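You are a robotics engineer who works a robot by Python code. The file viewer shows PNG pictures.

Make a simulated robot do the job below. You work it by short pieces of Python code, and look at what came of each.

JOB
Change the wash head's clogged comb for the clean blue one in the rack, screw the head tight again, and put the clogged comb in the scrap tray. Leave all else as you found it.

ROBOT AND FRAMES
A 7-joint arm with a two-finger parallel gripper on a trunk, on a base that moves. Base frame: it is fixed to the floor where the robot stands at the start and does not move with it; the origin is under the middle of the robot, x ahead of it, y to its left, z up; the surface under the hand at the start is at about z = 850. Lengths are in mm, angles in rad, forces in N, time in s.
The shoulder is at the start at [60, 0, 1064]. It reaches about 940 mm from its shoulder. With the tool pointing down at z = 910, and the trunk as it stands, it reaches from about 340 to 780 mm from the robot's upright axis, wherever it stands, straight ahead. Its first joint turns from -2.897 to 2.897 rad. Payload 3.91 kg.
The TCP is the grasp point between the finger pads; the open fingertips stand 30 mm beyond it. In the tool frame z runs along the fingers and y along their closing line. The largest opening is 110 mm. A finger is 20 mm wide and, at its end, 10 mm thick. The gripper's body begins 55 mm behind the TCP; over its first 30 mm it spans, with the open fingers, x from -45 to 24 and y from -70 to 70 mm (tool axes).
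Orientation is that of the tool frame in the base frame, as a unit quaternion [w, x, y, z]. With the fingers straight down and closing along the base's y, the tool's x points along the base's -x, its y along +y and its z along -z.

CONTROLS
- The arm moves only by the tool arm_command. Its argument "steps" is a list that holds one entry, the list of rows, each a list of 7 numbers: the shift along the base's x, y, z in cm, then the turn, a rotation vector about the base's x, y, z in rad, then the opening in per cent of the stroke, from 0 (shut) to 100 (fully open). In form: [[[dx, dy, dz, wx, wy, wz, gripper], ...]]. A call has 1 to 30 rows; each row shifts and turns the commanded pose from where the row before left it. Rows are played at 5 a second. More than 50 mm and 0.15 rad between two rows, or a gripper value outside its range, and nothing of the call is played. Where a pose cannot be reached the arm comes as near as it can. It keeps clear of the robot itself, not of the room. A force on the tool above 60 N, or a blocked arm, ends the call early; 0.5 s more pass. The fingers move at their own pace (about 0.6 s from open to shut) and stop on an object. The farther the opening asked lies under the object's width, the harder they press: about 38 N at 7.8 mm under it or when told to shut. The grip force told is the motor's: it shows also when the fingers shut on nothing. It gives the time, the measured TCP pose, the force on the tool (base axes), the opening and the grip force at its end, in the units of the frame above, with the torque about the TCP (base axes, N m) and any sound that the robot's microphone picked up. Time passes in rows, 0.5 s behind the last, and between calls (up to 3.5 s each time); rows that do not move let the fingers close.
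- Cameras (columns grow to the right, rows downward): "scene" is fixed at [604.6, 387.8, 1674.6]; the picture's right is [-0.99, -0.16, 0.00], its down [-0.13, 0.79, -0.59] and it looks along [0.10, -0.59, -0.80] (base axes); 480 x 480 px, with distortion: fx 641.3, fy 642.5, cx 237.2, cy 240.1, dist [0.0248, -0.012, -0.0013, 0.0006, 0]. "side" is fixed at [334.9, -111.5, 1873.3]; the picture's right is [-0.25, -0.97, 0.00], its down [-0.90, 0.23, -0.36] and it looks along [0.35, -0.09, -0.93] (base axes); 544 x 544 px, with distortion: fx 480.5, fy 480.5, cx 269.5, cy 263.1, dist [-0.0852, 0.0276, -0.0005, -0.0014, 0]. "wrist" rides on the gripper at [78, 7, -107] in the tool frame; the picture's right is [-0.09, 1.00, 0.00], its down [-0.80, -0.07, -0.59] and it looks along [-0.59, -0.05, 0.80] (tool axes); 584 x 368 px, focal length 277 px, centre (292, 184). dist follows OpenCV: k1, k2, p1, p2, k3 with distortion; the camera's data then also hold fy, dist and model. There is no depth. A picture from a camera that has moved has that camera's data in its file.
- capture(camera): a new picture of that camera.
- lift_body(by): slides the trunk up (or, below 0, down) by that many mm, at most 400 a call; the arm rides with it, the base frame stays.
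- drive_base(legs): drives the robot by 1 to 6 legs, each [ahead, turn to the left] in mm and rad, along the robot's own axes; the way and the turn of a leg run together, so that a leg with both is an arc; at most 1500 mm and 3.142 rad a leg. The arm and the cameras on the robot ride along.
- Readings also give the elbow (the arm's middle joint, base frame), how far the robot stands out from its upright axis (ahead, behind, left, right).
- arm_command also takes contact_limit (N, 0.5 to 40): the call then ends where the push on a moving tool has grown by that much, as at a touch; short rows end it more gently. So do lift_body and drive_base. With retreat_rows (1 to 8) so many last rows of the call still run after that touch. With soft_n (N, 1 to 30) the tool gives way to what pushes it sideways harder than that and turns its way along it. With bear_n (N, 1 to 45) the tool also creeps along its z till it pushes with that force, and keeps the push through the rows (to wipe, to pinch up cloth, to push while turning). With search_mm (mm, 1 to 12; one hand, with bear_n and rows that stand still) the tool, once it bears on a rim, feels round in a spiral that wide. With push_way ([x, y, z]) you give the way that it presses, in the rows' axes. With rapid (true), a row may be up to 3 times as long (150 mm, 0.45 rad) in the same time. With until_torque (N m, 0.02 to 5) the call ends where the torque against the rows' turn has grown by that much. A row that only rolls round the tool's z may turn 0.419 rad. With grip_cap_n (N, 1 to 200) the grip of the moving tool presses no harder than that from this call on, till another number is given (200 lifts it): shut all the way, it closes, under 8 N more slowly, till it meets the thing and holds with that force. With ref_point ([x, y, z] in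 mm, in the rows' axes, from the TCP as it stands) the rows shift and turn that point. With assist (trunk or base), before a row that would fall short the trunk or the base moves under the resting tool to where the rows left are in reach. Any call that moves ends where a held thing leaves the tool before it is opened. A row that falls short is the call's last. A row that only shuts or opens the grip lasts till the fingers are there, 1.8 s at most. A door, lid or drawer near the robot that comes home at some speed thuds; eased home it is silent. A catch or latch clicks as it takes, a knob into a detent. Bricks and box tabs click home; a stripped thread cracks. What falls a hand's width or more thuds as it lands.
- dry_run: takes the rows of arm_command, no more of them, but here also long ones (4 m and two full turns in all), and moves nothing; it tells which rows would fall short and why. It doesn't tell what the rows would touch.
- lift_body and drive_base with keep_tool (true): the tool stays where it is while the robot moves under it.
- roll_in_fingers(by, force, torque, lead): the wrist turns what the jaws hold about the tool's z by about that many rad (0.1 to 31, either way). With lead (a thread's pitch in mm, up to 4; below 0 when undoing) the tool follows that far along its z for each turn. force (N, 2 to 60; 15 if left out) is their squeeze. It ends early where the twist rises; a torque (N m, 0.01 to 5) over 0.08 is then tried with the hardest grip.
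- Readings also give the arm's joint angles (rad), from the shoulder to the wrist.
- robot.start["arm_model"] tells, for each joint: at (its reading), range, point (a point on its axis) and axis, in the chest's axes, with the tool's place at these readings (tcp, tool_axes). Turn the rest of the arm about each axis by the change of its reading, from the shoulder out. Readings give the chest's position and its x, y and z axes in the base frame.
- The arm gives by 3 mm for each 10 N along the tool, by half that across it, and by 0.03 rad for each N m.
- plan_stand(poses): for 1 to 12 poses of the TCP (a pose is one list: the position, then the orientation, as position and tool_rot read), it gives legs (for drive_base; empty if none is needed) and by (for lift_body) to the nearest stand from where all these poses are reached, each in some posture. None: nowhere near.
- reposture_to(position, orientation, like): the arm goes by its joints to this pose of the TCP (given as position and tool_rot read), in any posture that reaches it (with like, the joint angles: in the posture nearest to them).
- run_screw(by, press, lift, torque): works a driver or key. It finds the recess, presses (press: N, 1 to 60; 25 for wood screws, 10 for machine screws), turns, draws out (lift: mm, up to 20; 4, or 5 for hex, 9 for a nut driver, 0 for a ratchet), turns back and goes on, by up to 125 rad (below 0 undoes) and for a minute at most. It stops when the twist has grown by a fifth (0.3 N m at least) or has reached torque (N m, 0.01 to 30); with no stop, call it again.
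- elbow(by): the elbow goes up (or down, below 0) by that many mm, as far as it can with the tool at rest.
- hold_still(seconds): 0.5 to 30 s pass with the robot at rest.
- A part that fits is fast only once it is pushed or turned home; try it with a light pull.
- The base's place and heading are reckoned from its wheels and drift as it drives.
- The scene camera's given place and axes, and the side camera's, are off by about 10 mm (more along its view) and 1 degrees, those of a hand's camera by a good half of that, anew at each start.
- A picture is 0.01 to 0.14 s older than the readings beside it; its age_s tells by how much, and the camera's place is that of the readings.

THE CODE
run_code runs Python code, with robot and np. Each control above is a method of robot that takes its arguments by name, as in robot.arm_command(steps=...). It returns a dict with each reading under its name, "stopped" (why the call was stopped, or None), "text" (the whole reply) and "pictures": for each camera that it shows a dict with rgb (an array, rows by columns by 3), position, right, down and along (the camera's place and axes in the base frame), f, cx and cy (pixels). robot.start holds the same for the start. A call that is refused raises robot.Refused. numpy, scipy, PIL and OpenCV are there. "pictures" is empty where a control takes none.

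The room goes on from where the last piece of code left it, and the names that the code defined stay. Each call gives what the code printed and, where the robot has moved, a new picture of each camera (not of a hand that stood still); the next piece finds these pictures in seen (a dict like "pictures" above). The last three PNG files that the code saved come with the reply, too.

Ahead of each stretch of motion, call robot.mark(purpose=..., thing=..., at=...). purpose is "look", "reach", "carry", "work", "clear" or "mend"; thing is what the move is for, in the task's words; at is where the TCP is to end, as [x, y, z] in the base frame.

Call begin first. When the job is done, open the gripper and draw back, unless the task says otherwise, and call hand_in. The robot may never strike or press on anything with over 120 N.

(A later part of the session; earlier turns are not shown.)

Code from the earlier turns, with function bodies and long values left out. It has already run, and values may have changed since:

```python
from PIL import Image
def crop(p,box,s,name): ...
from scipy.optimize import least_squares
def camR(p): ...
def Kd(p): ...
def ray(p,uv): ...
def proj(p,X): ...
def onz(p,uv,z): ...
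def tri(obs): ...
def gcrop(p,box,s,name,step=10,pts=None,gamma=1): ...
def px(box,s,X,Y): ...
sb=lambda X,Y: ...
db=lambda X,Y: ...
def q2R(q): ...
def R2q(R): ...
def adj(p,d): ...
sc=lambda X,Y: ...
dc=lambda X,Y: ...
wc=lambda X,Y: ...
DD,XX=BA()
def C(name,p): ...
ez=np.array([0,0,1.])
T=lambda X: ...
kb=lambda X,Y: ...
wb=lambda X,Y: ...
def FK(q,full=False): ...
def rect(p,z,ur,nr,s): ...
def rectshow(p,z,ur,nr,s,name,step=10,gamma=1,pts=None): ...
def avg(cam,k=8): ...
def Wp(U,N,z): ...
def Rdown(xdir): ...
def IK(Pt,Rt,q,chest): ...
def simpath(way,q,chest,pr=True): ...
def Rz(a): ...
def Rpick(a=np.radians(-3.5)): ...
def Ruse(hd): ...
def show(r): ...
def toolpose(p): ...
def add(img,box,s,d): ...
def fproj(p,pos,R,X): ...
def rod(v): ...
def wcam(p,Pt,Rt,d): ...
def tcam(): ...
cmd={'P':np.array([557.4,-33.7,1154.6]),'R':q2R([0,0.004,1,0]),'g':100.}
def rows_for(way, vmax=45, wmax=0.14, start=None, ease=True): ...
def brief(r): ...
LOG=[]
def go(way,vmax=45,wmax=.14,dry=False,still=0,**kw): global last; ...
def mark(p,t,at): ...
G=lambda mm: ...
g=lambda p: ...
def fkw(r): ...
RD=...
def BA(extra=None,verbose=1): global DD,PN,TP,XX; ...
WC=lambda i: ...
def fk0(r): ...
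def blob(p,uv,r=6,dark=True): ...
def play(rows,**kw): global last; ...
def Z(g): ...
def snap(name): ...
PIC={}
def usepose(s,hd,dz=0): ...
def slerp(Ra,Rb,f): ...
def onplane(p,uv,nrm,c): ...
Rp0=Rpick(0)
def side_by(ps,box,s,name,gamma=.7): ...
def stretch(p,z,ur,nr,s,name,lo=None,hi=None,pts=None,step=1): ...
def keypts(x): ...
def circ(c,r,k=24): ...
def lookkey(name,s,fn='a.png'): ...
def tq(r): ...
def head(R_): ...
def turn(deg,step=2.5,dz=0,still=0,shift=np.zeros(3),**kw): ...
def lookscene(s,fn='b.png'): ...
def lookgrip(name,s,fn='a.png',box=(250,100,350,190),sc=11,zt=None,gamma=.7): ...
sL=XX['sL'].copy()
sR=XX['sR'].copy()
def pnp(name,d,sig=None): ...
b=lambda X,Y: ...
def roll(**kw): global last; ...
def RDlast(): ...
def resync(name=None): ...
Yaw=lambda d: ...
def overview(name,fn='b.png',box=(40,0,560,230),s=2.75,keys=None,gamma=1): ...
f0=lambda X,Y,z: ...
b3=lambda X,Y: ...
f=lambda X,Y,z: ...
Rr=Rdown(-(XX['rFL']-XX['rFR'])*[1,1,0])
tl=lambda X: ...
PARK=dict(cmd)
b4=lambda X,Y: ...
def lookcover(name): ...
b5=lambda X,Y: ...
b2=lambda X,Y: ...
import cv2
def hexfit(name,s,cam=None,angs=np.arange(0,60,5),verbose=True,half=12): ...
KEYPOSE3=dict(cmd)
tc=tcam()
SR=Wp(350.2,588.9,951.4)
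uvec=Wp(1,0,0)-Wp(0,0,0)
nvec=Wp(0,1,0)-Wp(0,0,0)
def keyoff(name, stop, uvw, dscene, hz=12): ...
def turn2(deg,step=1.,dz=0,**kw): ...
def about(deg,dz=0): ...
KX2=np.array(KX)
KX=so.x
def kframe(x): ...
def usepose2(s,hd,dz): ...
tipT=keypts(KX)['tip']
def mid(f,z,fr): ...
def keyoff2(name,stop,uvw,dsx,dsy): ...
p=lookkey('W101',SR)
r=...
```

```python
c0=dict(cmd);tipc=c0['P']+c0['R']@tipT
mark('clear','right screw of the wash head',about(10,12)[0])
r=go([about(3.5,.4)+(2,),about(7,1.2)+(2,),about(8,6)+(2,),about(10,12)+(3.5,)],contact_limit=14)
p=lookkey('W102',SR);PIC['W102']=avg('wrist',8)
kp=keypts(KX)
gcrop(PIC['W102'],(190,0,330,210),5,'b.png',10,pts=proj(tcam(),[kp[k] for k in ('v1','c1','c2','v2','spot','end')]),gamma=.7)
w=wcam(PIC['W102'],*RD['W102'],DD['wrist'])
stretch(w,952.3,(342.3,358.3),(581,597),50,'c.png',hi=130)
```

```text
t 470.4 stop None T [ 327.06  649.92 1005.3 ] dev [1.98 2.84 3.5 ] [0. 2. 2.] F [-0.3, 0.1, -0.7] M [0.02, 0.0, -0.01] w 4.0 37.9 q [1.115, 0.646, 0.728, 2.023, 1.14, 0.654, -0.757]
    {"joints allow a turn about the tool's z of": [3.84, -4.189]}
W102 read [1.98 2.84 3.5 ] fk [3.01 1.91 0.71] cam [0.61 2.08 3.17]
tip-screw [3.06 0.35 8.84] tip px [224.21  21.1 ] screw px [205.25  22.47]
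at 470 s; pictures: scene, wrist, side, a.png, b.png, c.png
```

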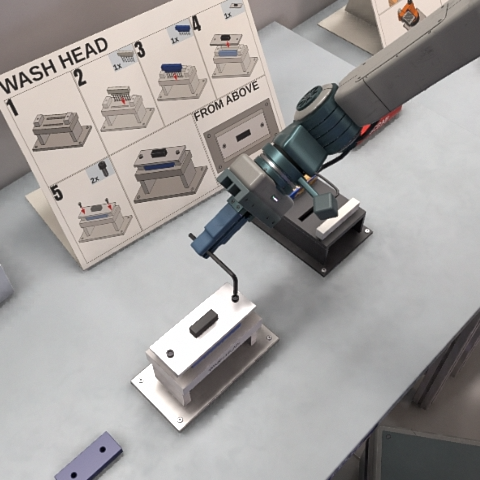

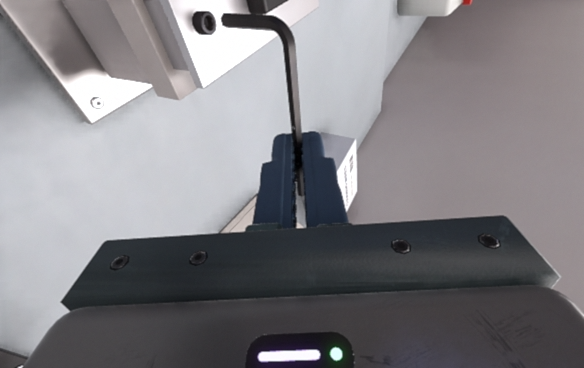

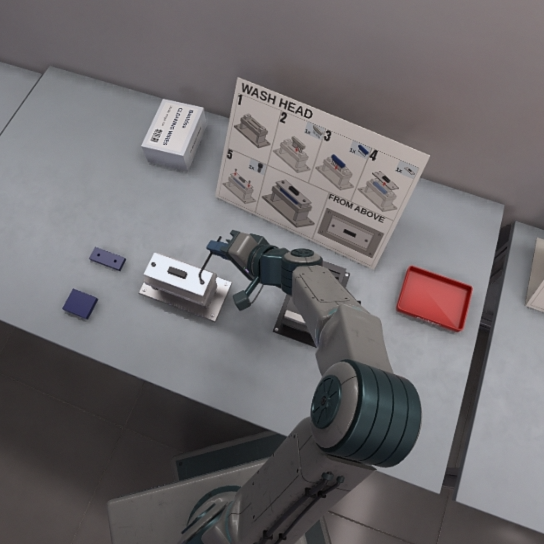

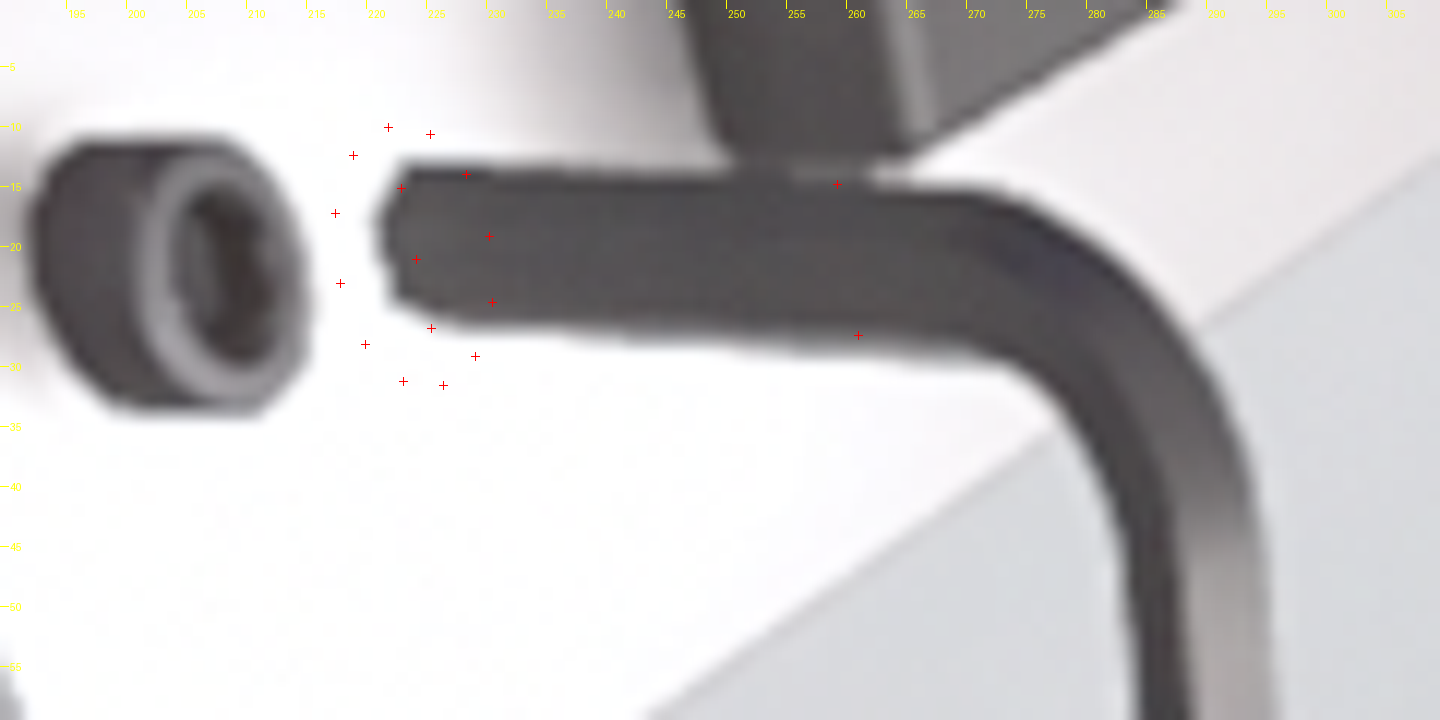

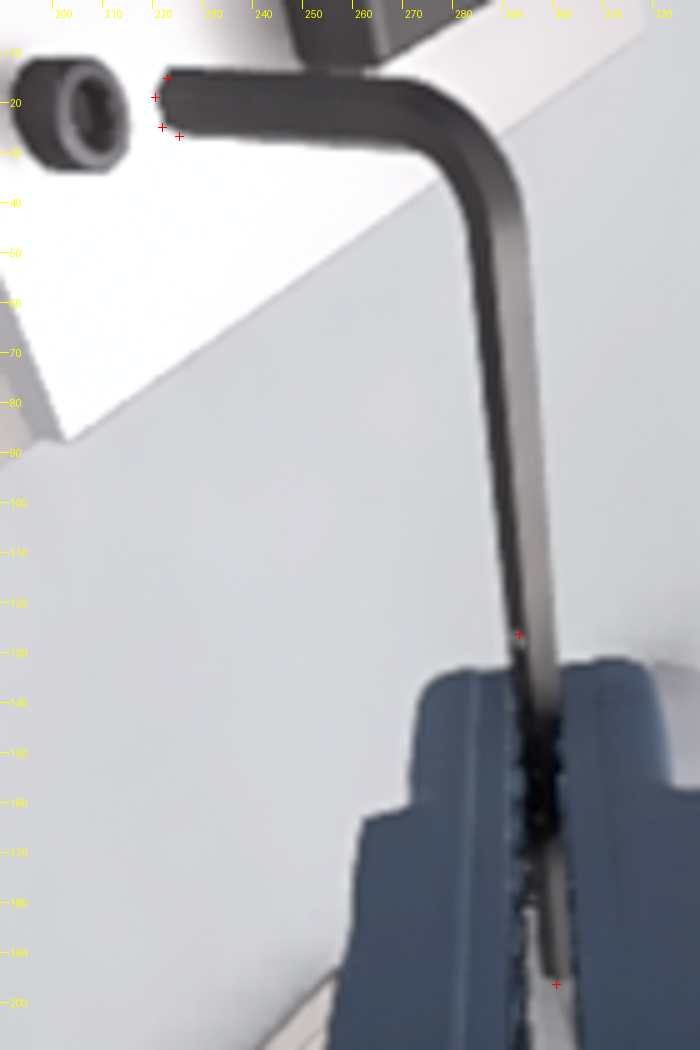

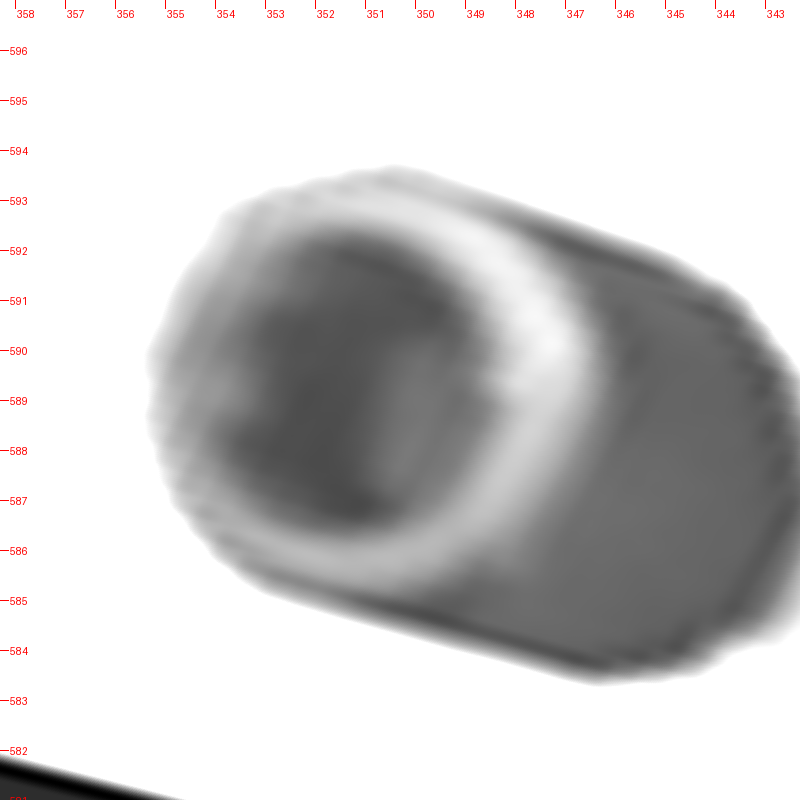

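```python
from scipy.ndimage import map_coordinates
def edgefit(name,s,keybox):
    w=wcam(PIC[name],*RD[name],DD['wrist']);img=PIC[name]['rgb'].astype(float).mean(2)
    def outline(x,n=720):
        dx,dy,Rr_,hh=x;a=np.linspace(0,2*np.pi,180,endpoint=False);ch=.45
        P=[np.c_[s[0]+dx+r_*np.cos(a),s[1]+dy+r_*np.sin(a),np.full(180,947.2+z_)] for r_,z_ in ((Rr_,0),(Rr_,hh-ch),(Rr_-ch,hh))]
        return cv2.convexHull(proj(w,np.vstack(P)).astype(np.float32))
    x=np.array([0,0,4.5,5.]);
    for it,rng in enumerate((5,3,2.5)):
        H=outline(x)[:,0,:];Hc=np.vstack([H,H[:1]]);L=np.r_[0,np.cumsum(np.linalg.norm(np.diff(Hc,axis=0),axis=1))]
        tt=np.arange(0,L[-1],.7);Q=np.c_[np.interp(tt,L,Hc[:,0]),np.interp(tt,L,Hc[:,1])];tg=np.roll(Q,-1,0)-np.roll(Q,1,0);N=np.c_[tg[:,1],-tg[:,0]];N/=np.linalg.norm(N,axis=1)[:,None];N*=np.sign(((Q-Q.mean(0))*N).sum(1))[:,None]
        E=[];ts=np.arange(-rng,rng,.05)
        for q,n_ in zip(Q,N):
            e=q+2*n_
            if e[0]>keybox[0] and keybox[1]<e[1]<keybox[2]: continue
            v=map_coordinates(img,[q[1]+ts*n_[1],q[0]+ts*n_[0]],order=3,mode='nearest');g=np.gradient(v);k=g.argmax();m=(abs(ts-ts[k])<1.2)&(g>0)
            E.append(q+n_*(ts[m]*g[m]).sum()/g[m].sum())
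        f=lambda x:(lambda Hh:np.array([cv2.pointPolygonTest(Hh,(float(e[0]),float(e[1])),True) for e in E]))(outline(x))
        so=least_squares(lambda y:f(y-10),x+10,diff_step=2e-3,loss='soft_l1',f_scale=.3);x=so.x-10
    print(name,'R %.2f h %.2f h/R*4.5 %.2f'%(x[2],x[3],x[3]/x[2]*4.5),'rms %.2f'%np.std(f(x)),len(E),'sd h',(np.sqrt(np.diag(np.linalg.inv(so.jac.T@so.jac)))*np.std(f(x)))[3].round(2))
for nm,s_,kb in (('W15',sL,(219,11,29)),('W16',sL,(219,11,29)),('W18',sL,(219,11,29)),('W22',sR,(219,11,29)),('W23',sR,(219,11,29)),('W24',sR,(219,11,29)),('W26',sR,(219,11,29)),('W21',sL,(219,11,29)),('W85',sL,(219,13,31)),('W87',sL,(219,13,31)),('W91',sL,(219,13,31)),('W93',sL,(219,13,31)),('W94',sL,(219,12,30)),('W95',sR,(218,12,30)),('W98',sR,(218,12,30)),('W100',sR,(218,13,31)),('W102',sR,(219,12,30))):
    edgefit(nm,s_,kb)
```

```text
W15 R 4.64 h 5.91 h/R*4.5 5.73 rms 0.10 86 sd h 0.03
W16 R 4.65 h 5.90 h/R*4.5 5.71 rms 0.11 88 sd h 0.04
W18 R 4.65 h 5.97 h/R*4.5 5.78 rms 0.12 90 sd h 0.04
W22 R 4.71 h 5.78 h/R*4.5 5.53 rms 0.14 93 sd h 0.04
W23 R 4.72 h 5.84 h/R*4.5 5.57 rms 0.14 89 sd h 0.05
W24 R 4.74 h 5.74 h/R*4.5 5.45 rms 0.14 91 sd h 0.04
W26 R 4.70 h 5.76 h/R*4.5 5.51 rms 0.10 87 sd h 0.04
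W21 R 4.67 h 5.93 h/R*4.5 5.71 rms 0.11 90 sd h 0.03
W85 R 4.74 h 5.72 h/R*4.5 5.44 rms 0.12 83 sd h 0.04
W87 R 4.62 h 5.76 h/R*4.5 5.61 rms 0.11 89 sd h 0.04
W91 R 4.62 h 5.91 h/R*4.5 5.75 rms 0.11 90 sd h 0.03
W93 R 4.63 h 5.88 h/R*4.5 5.71 rms 0.10 92 sd h 0.03
W94 R 4.57 h 5.99 h/R*4.5 5.90 rms 0.13 113 sd h 0.04
W95 R 4.75 h 5.55 h/R*4.5 5.26 rms 0.11 87 sd h 0.03
W98 R 4.66 h 5.69 h/R*4.5 5.49 rms 0.10 92 sd h 0.03
W100 R 4.65 h 5.83 h/R*4.5 5.64 rms 0.12 93 sd h 0.04
W102 R 4.65 h 5.83 h/R*4.5 5.65 rms 0.13 112 sd h 0.03
at 470 s; pictures: none, as the robot has not moved
```

```python
k0=keypts(KX2)
obs={k:proj(tc,k0[k])+np.array(d_) for k,d_ in dict(v1=(.15,-2.5),v2=(.1,-2.4),spot=(0,.8),end=(0,-3.5)).items()}
ob15=proj(tc,k0['c']+8*k0['s'])[1]+.7
so=least_squares(lambda x:np.r_[np.concatenate([proj(tc,keypts(x)[k])-v for k,v in obs.items()])/.3,(proj(tc,keypts(x)['c']+8*keypts(x)['s'])[1]-ob15)/.2,(x-KX2)/[2,1.5,.2,.03]],KX2)
print(so.x,np.degrees(so.x[2:]),keypts(so.x)['tip'],so.fun.round(1))
KX=so.x;tipT=keypts(KX)['tip']
Rb=Rp0@kframe(KX2)@kframe(KX).T;Pb=KEYPOSE3['P']+Rp0@k0['c']-Rb@keypts(KX)['c']+.3*uvec
print(T(Pb),T(Rb[:,2]))
Rm=Rdown(Rz(np.radians(-160))[:,0]);R0_=cmd['R']
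wayb=[(cmd['P']+14*ez+14*uvec,slerp(R0_,Rm,.06),0,16),(Wp(450,615,1030),slerp(R0_,Rm,.5),0),(Wp(580,560,1012),Rm,0),(Wp(615,520,990),slerp(Rb,Rm,.7),0),(Wp(653,460,935),slerp(Rb,Rm,.15),0),(Pb+17*ez+1*uvec,Rb,0,20)]
rows=rows_for(wayb,28,.11);Pp,Rp_=cmd['P'].copy(),cmd['R']
for w_ in rows:
    Pp=Pp+10*np.array(w_[:3]);Rp_=rod(w_[3:6])@Rp_;print(T(Pp).round(),T(Pp+Rp_@tipT).round())
go(wayb,vmax=28,wmax=.11,dry=True)
```

```text
[63.76 21.71 -0.08  0.57] [-4.55 32.93] [ 64.98 -27.53  34.42] [-0.6 -0.1  0.3  0.2 -0.4 -0.3 -0.7  0.2  0.1 -0.   0.7 -0.4  1.6]
[656.31 441.25 883.35] [ 0.08  0.54 -0.84]
[ 331.  647. 1007.] [354. 586. 963.]
[ 343.  646. 1016.] [361. 585. 970.]
[ 362.  641. 1019.] [371. 580. 970.]
[ 380.  635. 1021.] [381. 576. 970.]
[ 398.  630. 1023.] [392. 572. 970.]
[ 416.  625. 1026.] [402. 569. 972.]
[ 434.  620. 1028.] [412. 567. 974.]
[ 453.  614. 1030.] [423. 565. 976.]
[ 471.  606. 1027.] [434. 561. 975.]
[ 490.  598. 1024.] [446. 558. 974.]
[ 509.  590. 1022.] [458. 555. 973.]
[ 528.  582. 1019.] [471. 552. 974.]
[ 546.  574. 1017.] [485. 550. 975.]
[ 565.  566. 1014.] [499. 547. 976.]
[ 583.  556. 1010.] [514. 544. 976.]
[ 598.  539. 1001.] [527. 535. 967.]
[613. 522. 991.] [542. 526. 958.]
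[622. 508. 979.] [552. 520. 947.]
[631. 494. 966.] [561. 513. 937.]
[640. 480. 954.] [571. 507. 926.]
[649. 467. 941.] [582. 500. 917.]
[654. 455. 926.] [589. 494. 904.]
[656. 446. 909.] [593. 489. 890.]
[657. 441. 900.] [595. 486. 882.]
24 every row is in reach
at 470 s; pictures: scene, wrist, side
```

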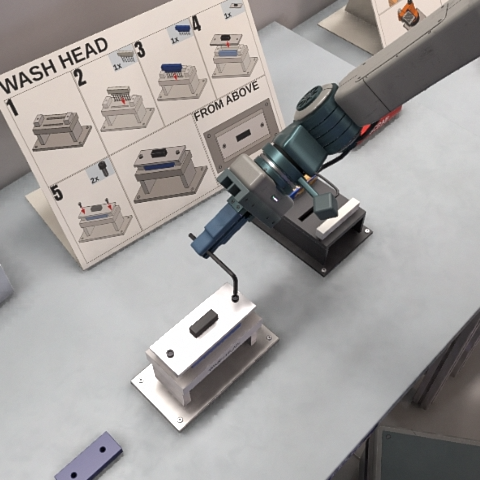

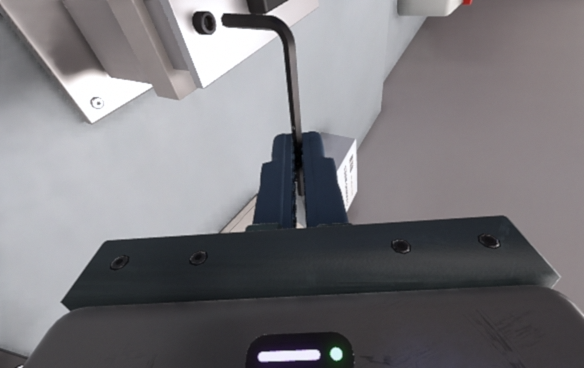

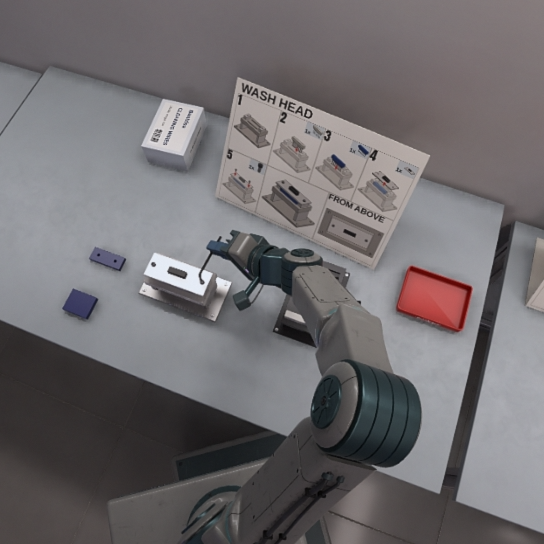

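```python
mark('carry','hex key',Pb)
r=go(wayb,vmax=28,wmax=.11)
p=snap('W103')
overview('W103','b.png',keys=['kBLt','kBRt','kFLt','kFRt','kFLb','hFLt','hBLt','holeL','holeR'],gamma=.8)
```

```text
t 475.7 stop None T [655.65 442.77 903.1 ] dev [-1.66  1.52  2.75] [-7. -2.  0.] F [-0.6, -0.3, -0.7] M [0.0, 0.01, 0.0] w 4.0 38.3 q [-0.686, 0.757, -0.04, 1.677, -0.901, 0.648, 0.394]
    {"joints allow a turn about the tool's z of": [4.014, -3.491]}
W103 read [-1.66  1.52  2.75] fk [-1.15  1.65  1.62] cam [-0.28 -0.21  4.03]
at 476 s; pictures: scene, wrist, side, b.png
```

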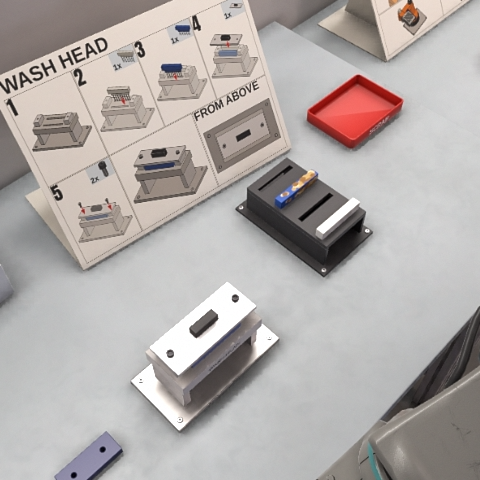

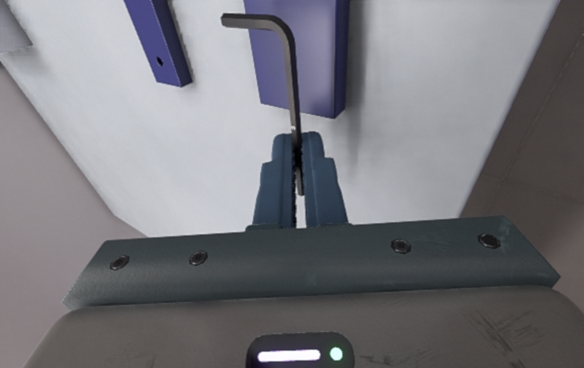

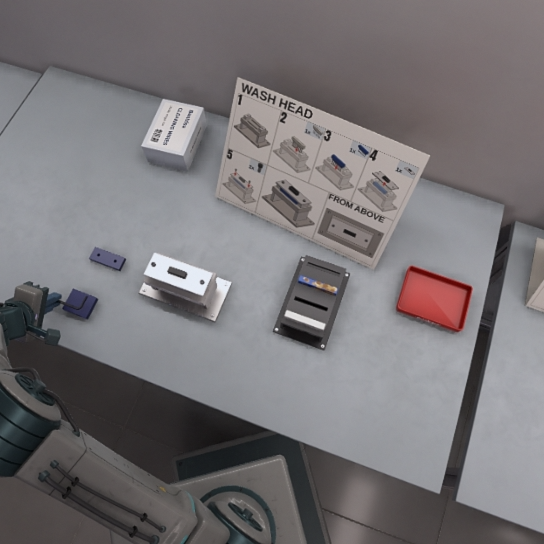

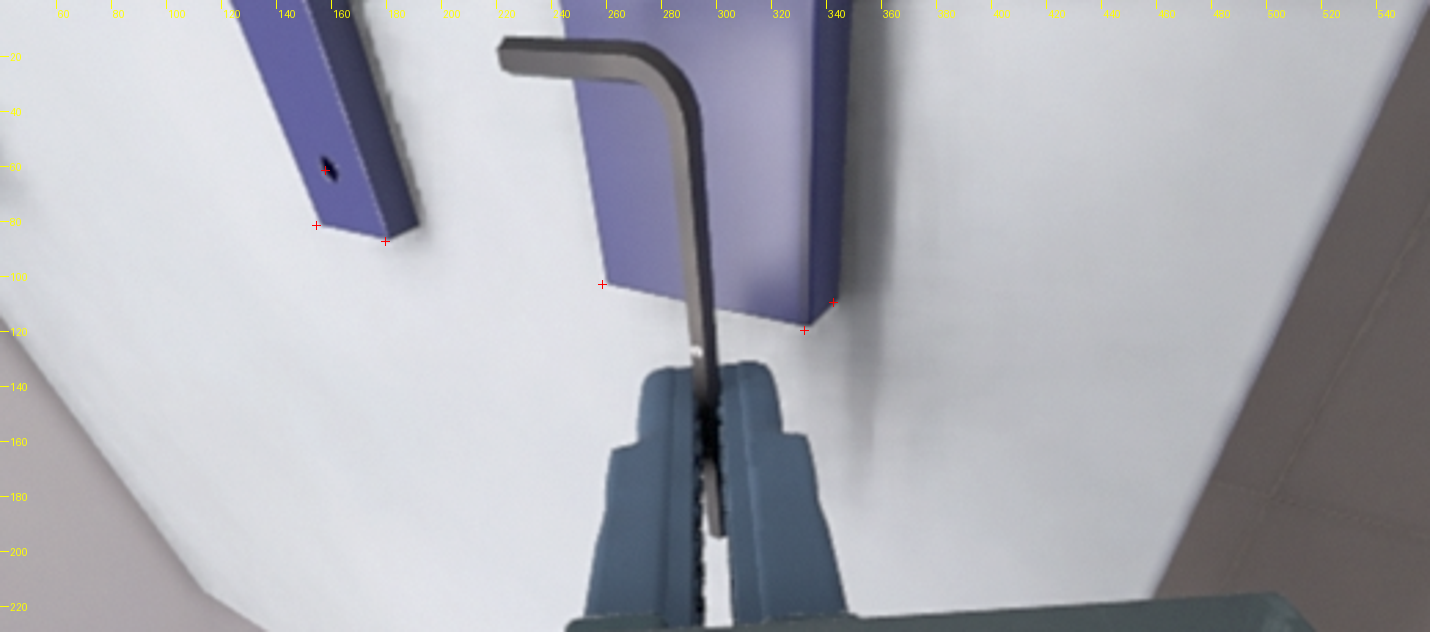

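```python
Pn=cmd['P']-19.5*ez+.3*uvec-.5*nvec
mark('carry','hex key',Pn)
r=go([(Pn+4*ez,Rb,0,5),(Pn,Rb,0,2)],contact_limit=4)
p=snap('W104')
Image.fromarray(np.hstack([PIC['W83']['rgb'][:210,210:350],PIC['W103']['rgb'][:210,210:350],p['rgb'][:210,210:350]]).astype(np.uint8)).resize((1680,840),Image.BICUBIC).save('a.png')
print(PARK,T(PARK['P']) if isinstance(PARK,dict) else '',T(Rr[:,0]),T(Rr[:,1]),T(Rr[:,2]))
for i,(c,r) in list(enumerate(LOG))[62:82]:
    print(i,r['time_s'],'cmd',T(c['P']).round(1),round(c['g'],1),'meas',T(np.array(r['position'])).round(1),r['ft_force'],r['gripper_width'],r['grasp_force'],np.round(r['joint angles'],2),'S' if r['stopped'] else '')
```

```text
t 477.3 stop None T [659.5  442.48 884.  ] dev [1.89 1.73 3.15] [-7. -2.  0.] F [-0.9, -0.3, 0.0] M [0.02, 0.02, 0.01] w 4.0 37.9 q [-0.698, 0.798, -0.056, 1.669, -0.916, 0.623, 0.429]
    {"joints allow a turn about the tool's z of": [4.014, -3.665]}
W104 read [1.89 1.73 3.15] fk [0.03 2.19 0.85] cam [1.74 0.4  3.13]
{'P': array([ 624.52, -292.22,  937.3 ]), 'R': array([[-0.58, -0.81, -0.  ],
       [-0.81,  0.58, -0.  ],
       [ 0.  ,  0.  , -1.  ]]), 'g': 0} [124.99 678.08 937.3 ] [-1. -0.  0.] [ 0. -1.  0.] [ 0.  0. -1.]
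62 199.7 cmd [405.3 587.6 978.8] 0.0 meas [405.1 587.3 979. ] [0.1, -0.4, 0.9] 13.2 24.3 [ 0.42  0.56  0.54  1.78 -0.35  0.91 -0.68] 
63 201.2 cmd [405.3 587.6 990.8] 0 meas [406.3 588.5 990.3] [-0.4, -0.2, -0.6] 13.2 23.8 [ 0.42  0.54  0.55  1.76 -0.34  0.94 -0.69] 
64 203.1 cmd [406. 462. 894.] 0 meas [406.6 461.5 892.7] [-0.1, 0.6, -1.4] 13.2 23.5 [ 0.25  0.52  0.49  2.16 -0.46  0.56 -0.38] 
65 204.8 cmd [406.6 462.9 887. ] 0 meas [406.6 462.9 887. ] [-0.1, -0.6, 0.4] 13.2 24.0 [ 0.24  0.53  0.48  2.16 -0.47  0.55 -0.37] S
66 205.3 cmd [406. 462. 887.] 20.0 meas [406.7 462.8 886.9] [0.4, -0.2, -0.1] 22.3 0.0 [ 0.24  0.53  0.48  2.16 -0.47  0.54 -0.36] 
67 207.1 cmd [406.8 570.3 976.5] 20.0 meas [408.9 573.  978.2] [0.4, 0.5, 0.3] 22.3 0.0 [ 0.41  0.53  0.55  1.82 -0.35  0.89 -0.66] 
68 208.3 cmd [405.8 570.3 958.5] 18.2 meas [406.3 571.8 959.4] [-0.2, -0.7, -0.6] 19.2 0.1 [ 0.4   0.56  0.53  1.84 -0.36  0.84 -0.64] 
69 209.2 cmd [405.8 570.3 958.5] 0.0 meas [406.7 572.2 959. ] [0.0, -0.7, 0.2] 12.9 22.6 [ 0.4   0.56  0.53  1.84 -0.36  0.84 -0.64] 
70 211.1 cmd [ 405.8  570.3 1016.5] 0 meas [ 406.   571.1 1017. ] [-0.2, 0.0, -0.6] 12.9 22.1 [ 0.43  0.47  0.57  1.79 -0.3   0.97 -0.7 ] 
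71 213.8 cmd [128.1 676.8 979.5] 0 meas [130.  677.9 979.8] [1.0, 0.0, 0.5] 12.9 22.8 [ 0.94  0.54  0.47  1.77 -0.3   0.9  -1.3 ] 
72 217.2 cmd [126.  678.6 937.8] 0 meas [126.  678.6 937.8] [-0.4, -0.3, 1.7] 12.9 22.9 [ 0.93  0.61  0.43  1.8  -0.34  0.81 -1.28] S
73 217.8 cmd [125.  678.1 937.3] 20.0 meas [125.9 678.6 937.7] [0.9, -0.5, 0.5] 21.8 0.1 [ 0.93  0.61  0.43  1.8  -0.34  0.81 -1.28] 
74 219.4 cmd [125.8 637.3 937.6] 19.1 meas [125.9 637.3 937.2] [0.3, 0.6, -0.1] 21.8 0.1 [ 0.95  0.52  0.44  1.94 -0.32  0.74 -1.28] 
75 220.2 cmd [125.8 637.3 937.6] 0.0 meas [126.  637.4 937. ] [0.3, -0.6, -0.3] 12.9 23.6 [ 0.95  0.52  0.44  1.94 -0.32  0.74 -1.28] 
76 224.3 cmd [ 404.6  570.3 1001.5] 0 meas [ 405.8  571.  1000.2] [0.9, -1.2, -0.7] 12.9 23.2 [ 0.43  0.49  0.56  1.81 -0.32  0.93 -0.68] 
77 227.1 cmd [406.4 571.3 968.7] 0 meas [406.4 571.3 968.7] [-0.2, 0.4, -0.3] 12.9 23.9 [ 0.4   0.54  0.54  1.83 -0.35  0.86 -0.65] S
78 229.2 cmd [404.9 571.7 956.7] 0 meas [406.1 571.8 957.8] [-1.0, -0.2, -1.2] 12.9 23.2 [ 0.4   0.56  0.52  1.84 -0.36  0.84 -0.65] 
79 230.1 cmd [404.9 571.7 955.2] 0 meas [406.  571.8 957.6] [-0.1, -1.5, 2.6] 12.9 23.3 [ 0.4   0.56  0.52  1.84 -0.36  0.84 -0.65] 
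80 230.7 cmd [404.9 571.7 955.2] 19.1 meas [405.9 572.3 956.5] [-0.2, 0.2, 0.9] 21.1 0.1 [ 0.4   0.56  0.52  1.84 -0.36  0.84 -0.64] 
81 233.1 cmd [405.3 461.8 886.7] 19.1 meas [407.8 460.1 887.9] [-0.3, 0.0, 0.0] 21.1 0.1 [ 0.22  0.53  0.45  2.17 -0.45  0.54 -0.38]
at 477 s; pictures: scene, wrist, side, a.png
```

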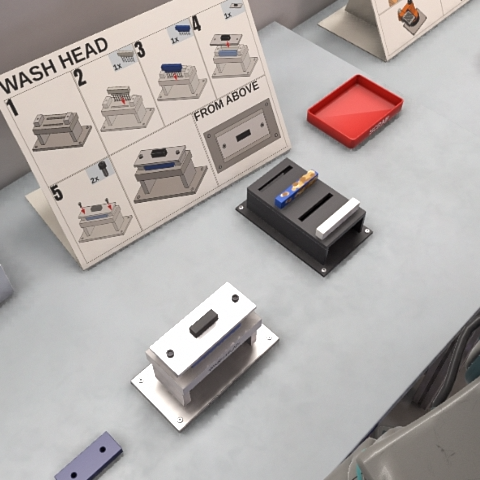

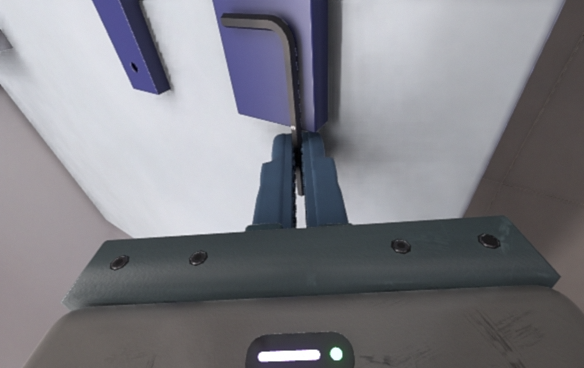

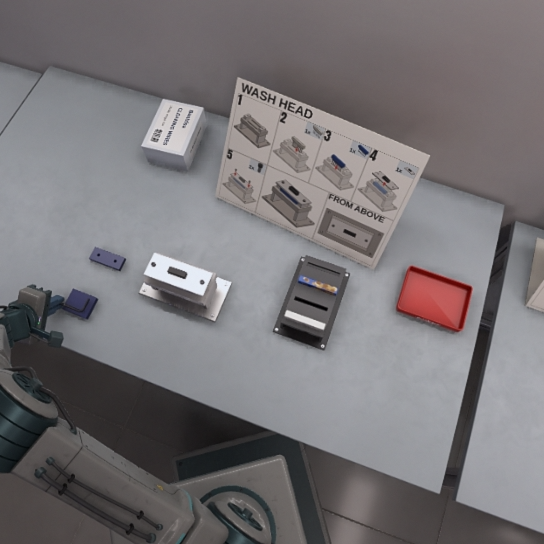

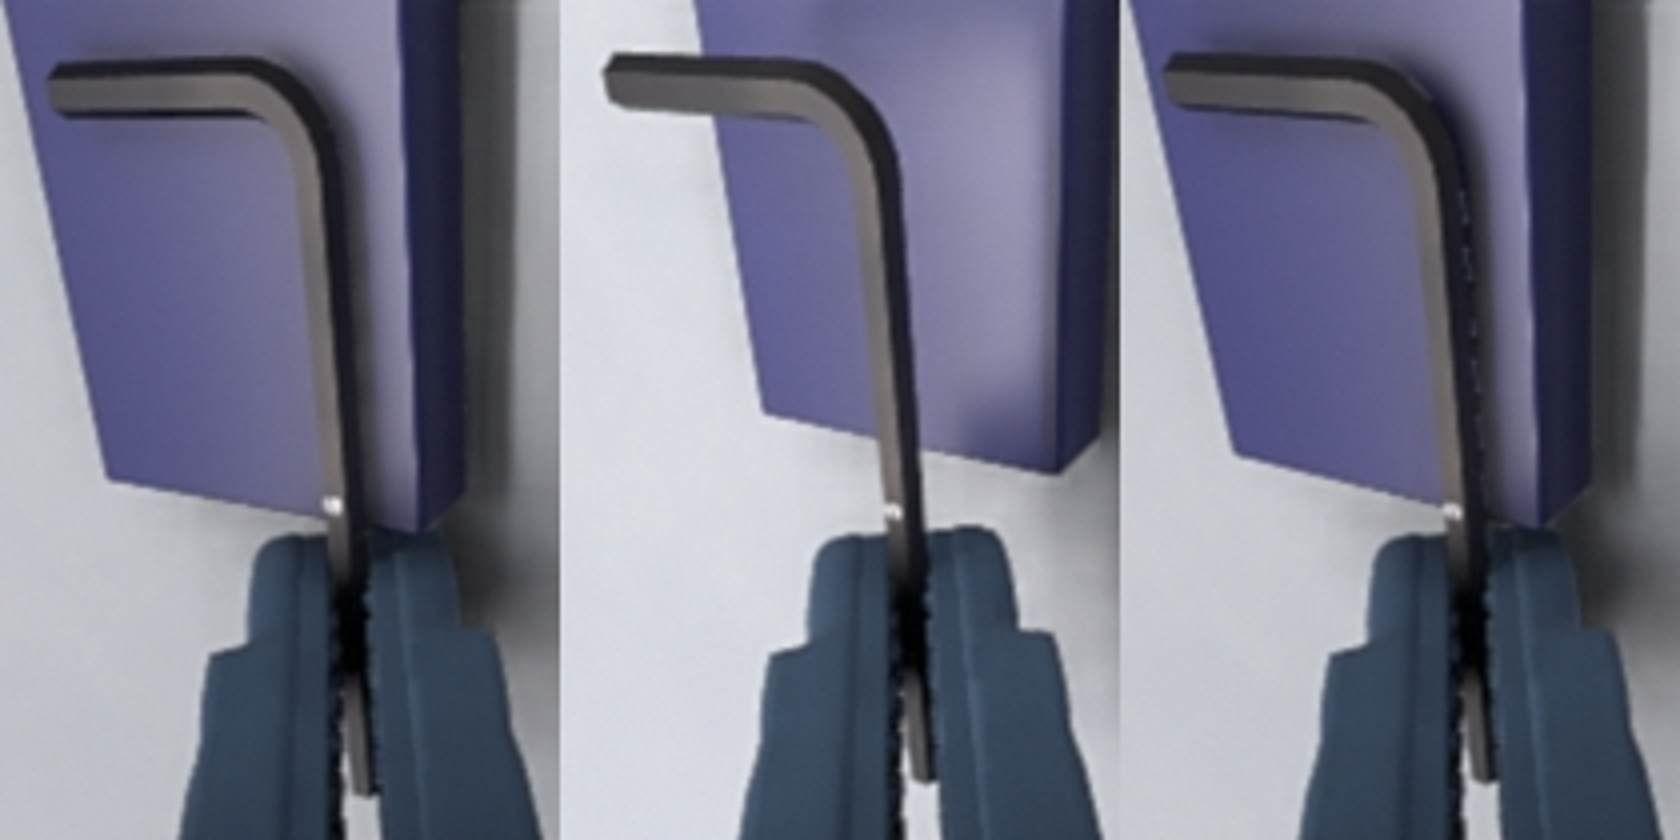

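```python
mark('clear','hex key',cmd['P']-25*Rb[:,2])
r=play([Z(G(11))])
p=snap('W105')
Image.fromarray(np.hstack([PIC['W82']['rgb'][:210,210:350],PIC['W104']['rgb'][:210,210:350],p['rgb'][:210,210:350]]).astype(np.uint8)).resize((1680,840),Image.BICUBIC).save('a.png')
Pc=Wp(126.0,678.0,937.0)
wayc=[(cmd['P']-22*Rb[:,2],Rb,G(11),13),(Wp(625,440,975),slerp(Rb,Rr,.2),G(14)),(Wp(520,495,1022),slerp(Rb,Rr,.5),G(22)),(Wp(300,597,1025),slerp(Rb,Rr,.9),G(22)),(Wp(150,668,995),Rr,G(22)),(Pc+20*ez,Rr,G(22),20)]
go(wayc,dry=True)
ps=avg('scene',4);pd_=avg('side',4)
tr=[XX[k] for k in ('trFL','trFR','trBR','trBL')]
gcrop(ps,(240,60,420,230),6,'b.png',10,pts=proj(C('scene',ps),tr))
gcrop(pd_,(380,255,490,345),10,'c.png',10,pts=proj(C('side',pd_),tr))
```

```text
t 477.8 stop None T [658.39 443.51 884.3 ] dev [0.79 2.77 3.45] [-9. -2.  2.] F [0.0, -0.9, 3.4] M [-0.04, -0.01, -0.02] w 10.8 0.0 q [-0.698, 0.798, -0.056, 1.667, -0.918, 0.625, 0.428]
    {'mean force': [0.59, -1.04, 3.24], "joints allow a turn about the tool's z of": [4.014, -3.665]}
W105 read [0.79 2.77 3.45] fk [0.58 2.76 1.64] cam [0.58 1.91 4.68]
19 every row is in reach
at 478 s; pictures: scene, wrist, side, a.png, b.png, c.png
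```

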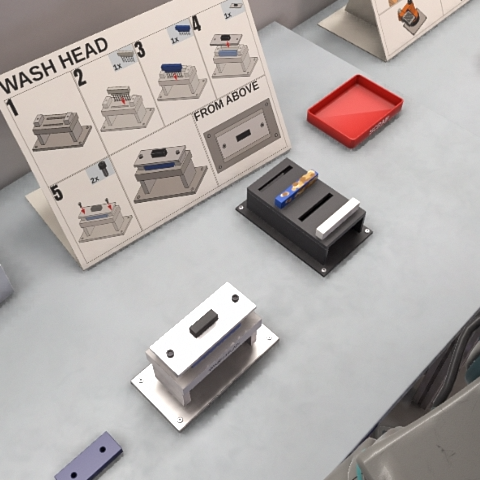

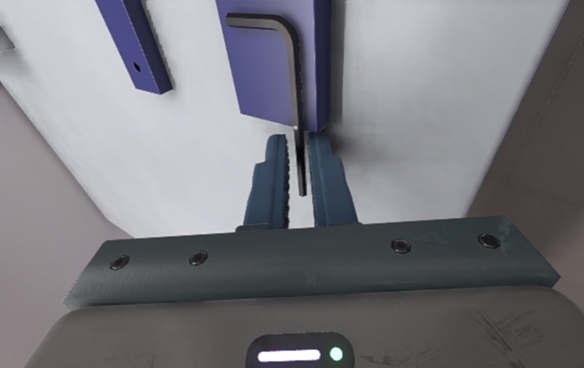

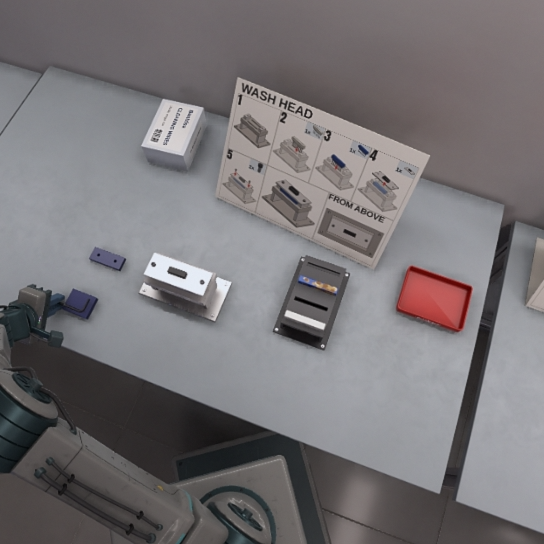

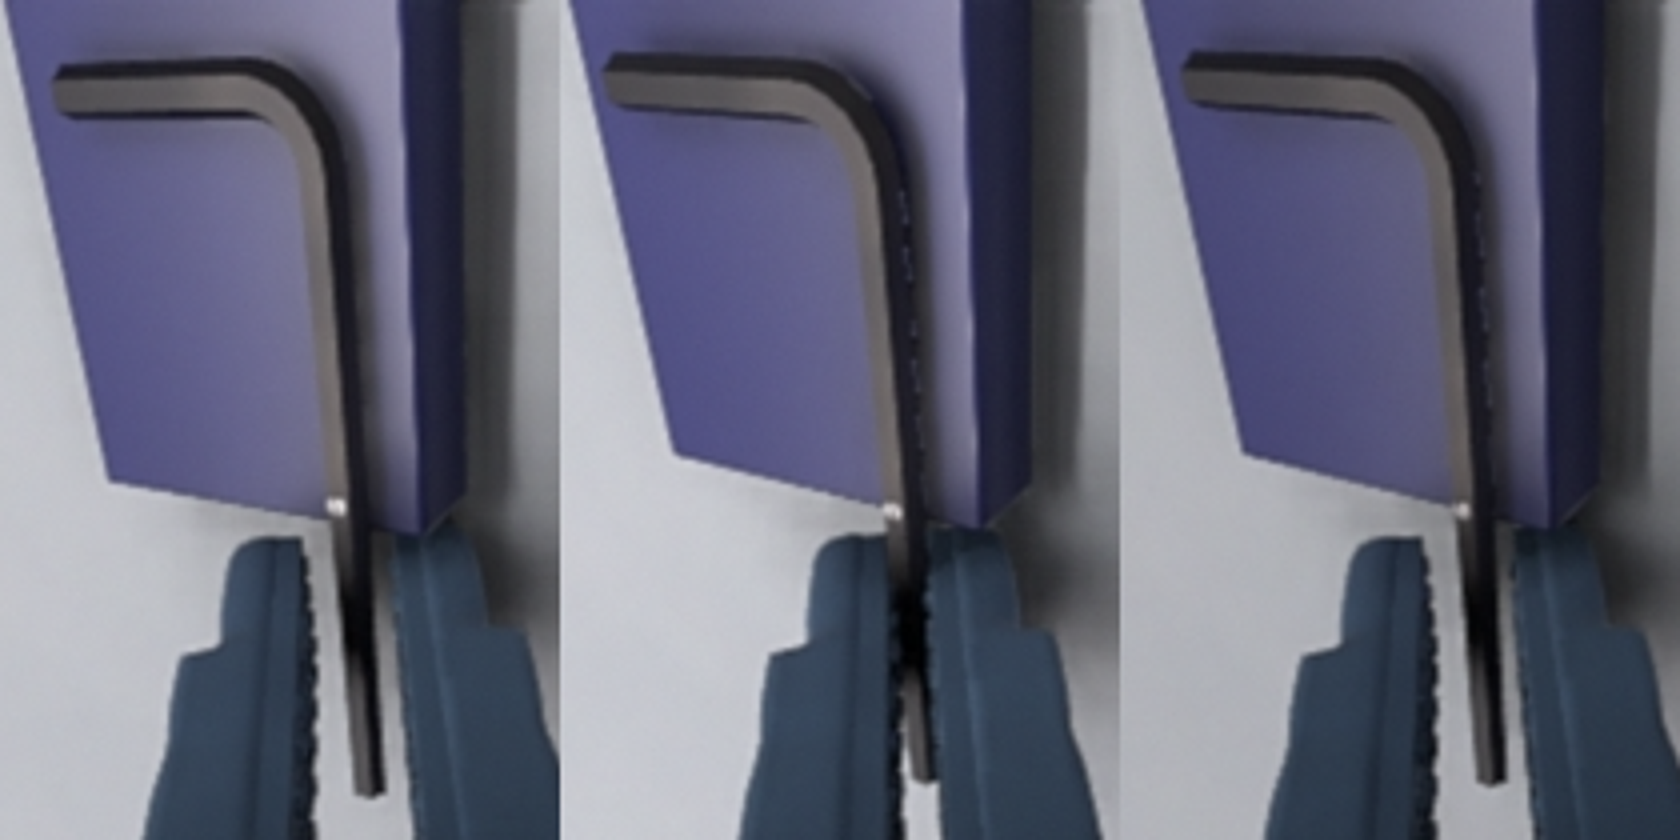

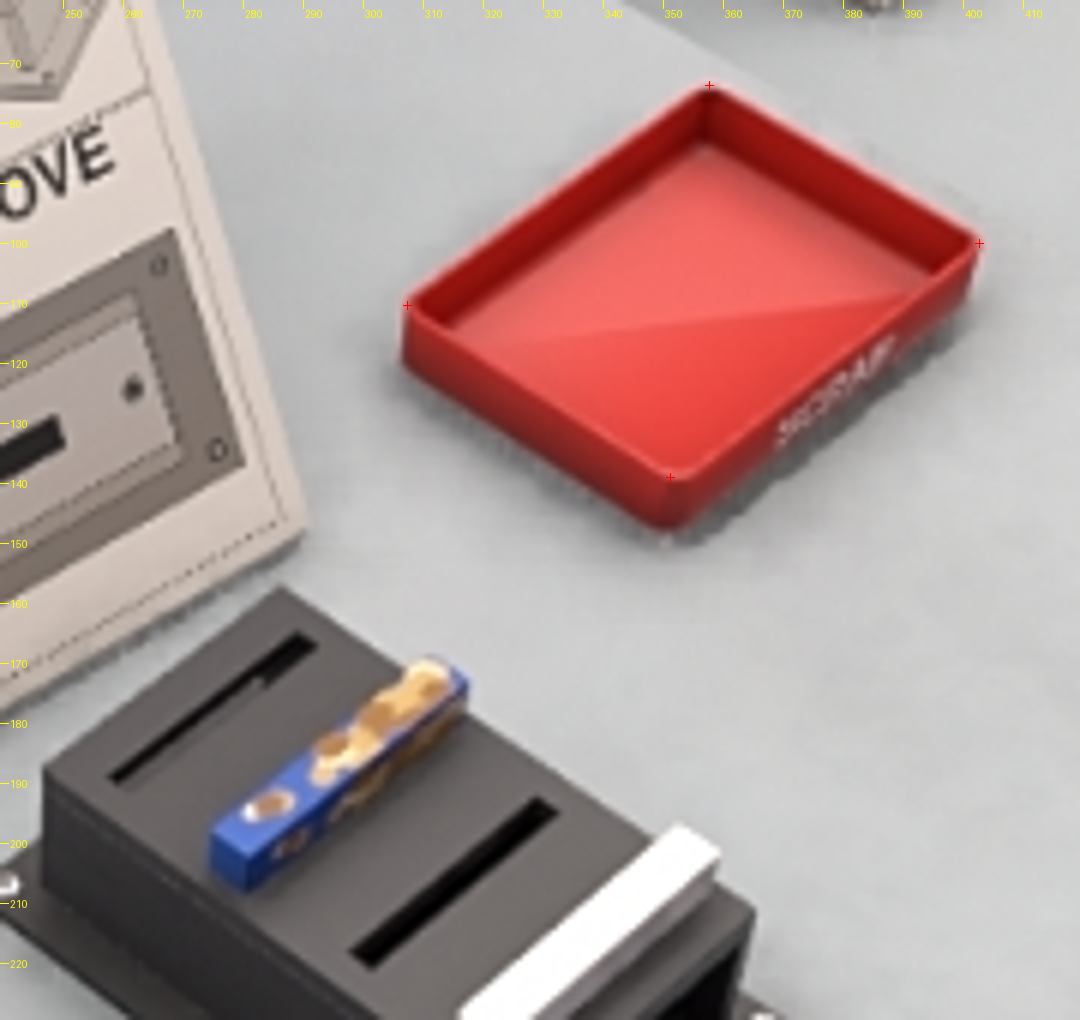

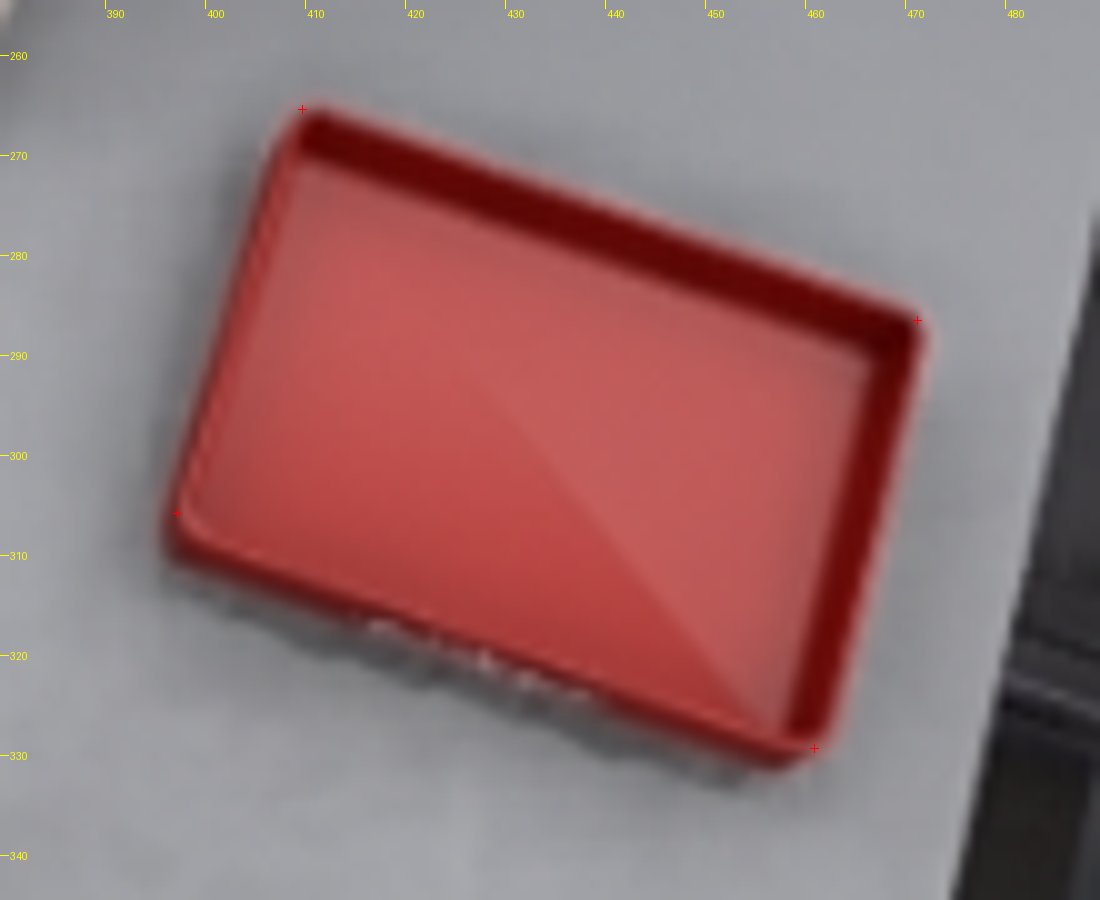

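```python
wayc[0]=(cmd['P']-24*Rb[:,2]+.6*Rb[:,1],Rb,G(11),11)
mark('reach','clogged comb',Pc)
r=go(wayc)
p=snap('W106')
overview('W106','b.png',keys=['rFL','rFR','rBL','whFR','whBR','whFL','whBL'],gamma=.8)
Pt,Rt=RD['W106'];print(tl(Wp(127.5,678.6,919.7)))
gcrop(p,(230,30,370,230),5,'a.png',10,pts=proj(tc,[[x_,y_,tl(Wp(127.5,678.6,919.7))[2]] for x_ in (-42.5,0,42.5) for y_ in (-6.5,6.5)]),gamma=.8)
```

```text
t 482.3 stop None T [127.85 680.32 957.2 ] dev [1.85 2.32 0.2 ] [ 1. -2.  4.] F [0.2, -0.6, -0.3] M [0.0, 0.03, -0.01] w 21.9 0.0 q [0.709, 0.543, 0.145, 1.778, -0.099, 0.826, -1.478]
    {"joints allow a turn about the tool's z of": [5.411, -2.269]}
W106 read [1.85 2.32 0.2 ] fk [ 2.    2.7  -0.83] cam [3.14 2.01 1.39]
[ 0.52  1.96 36.98]
at 482 s; pictures: scene, wrist, side, b.png, a.png
```

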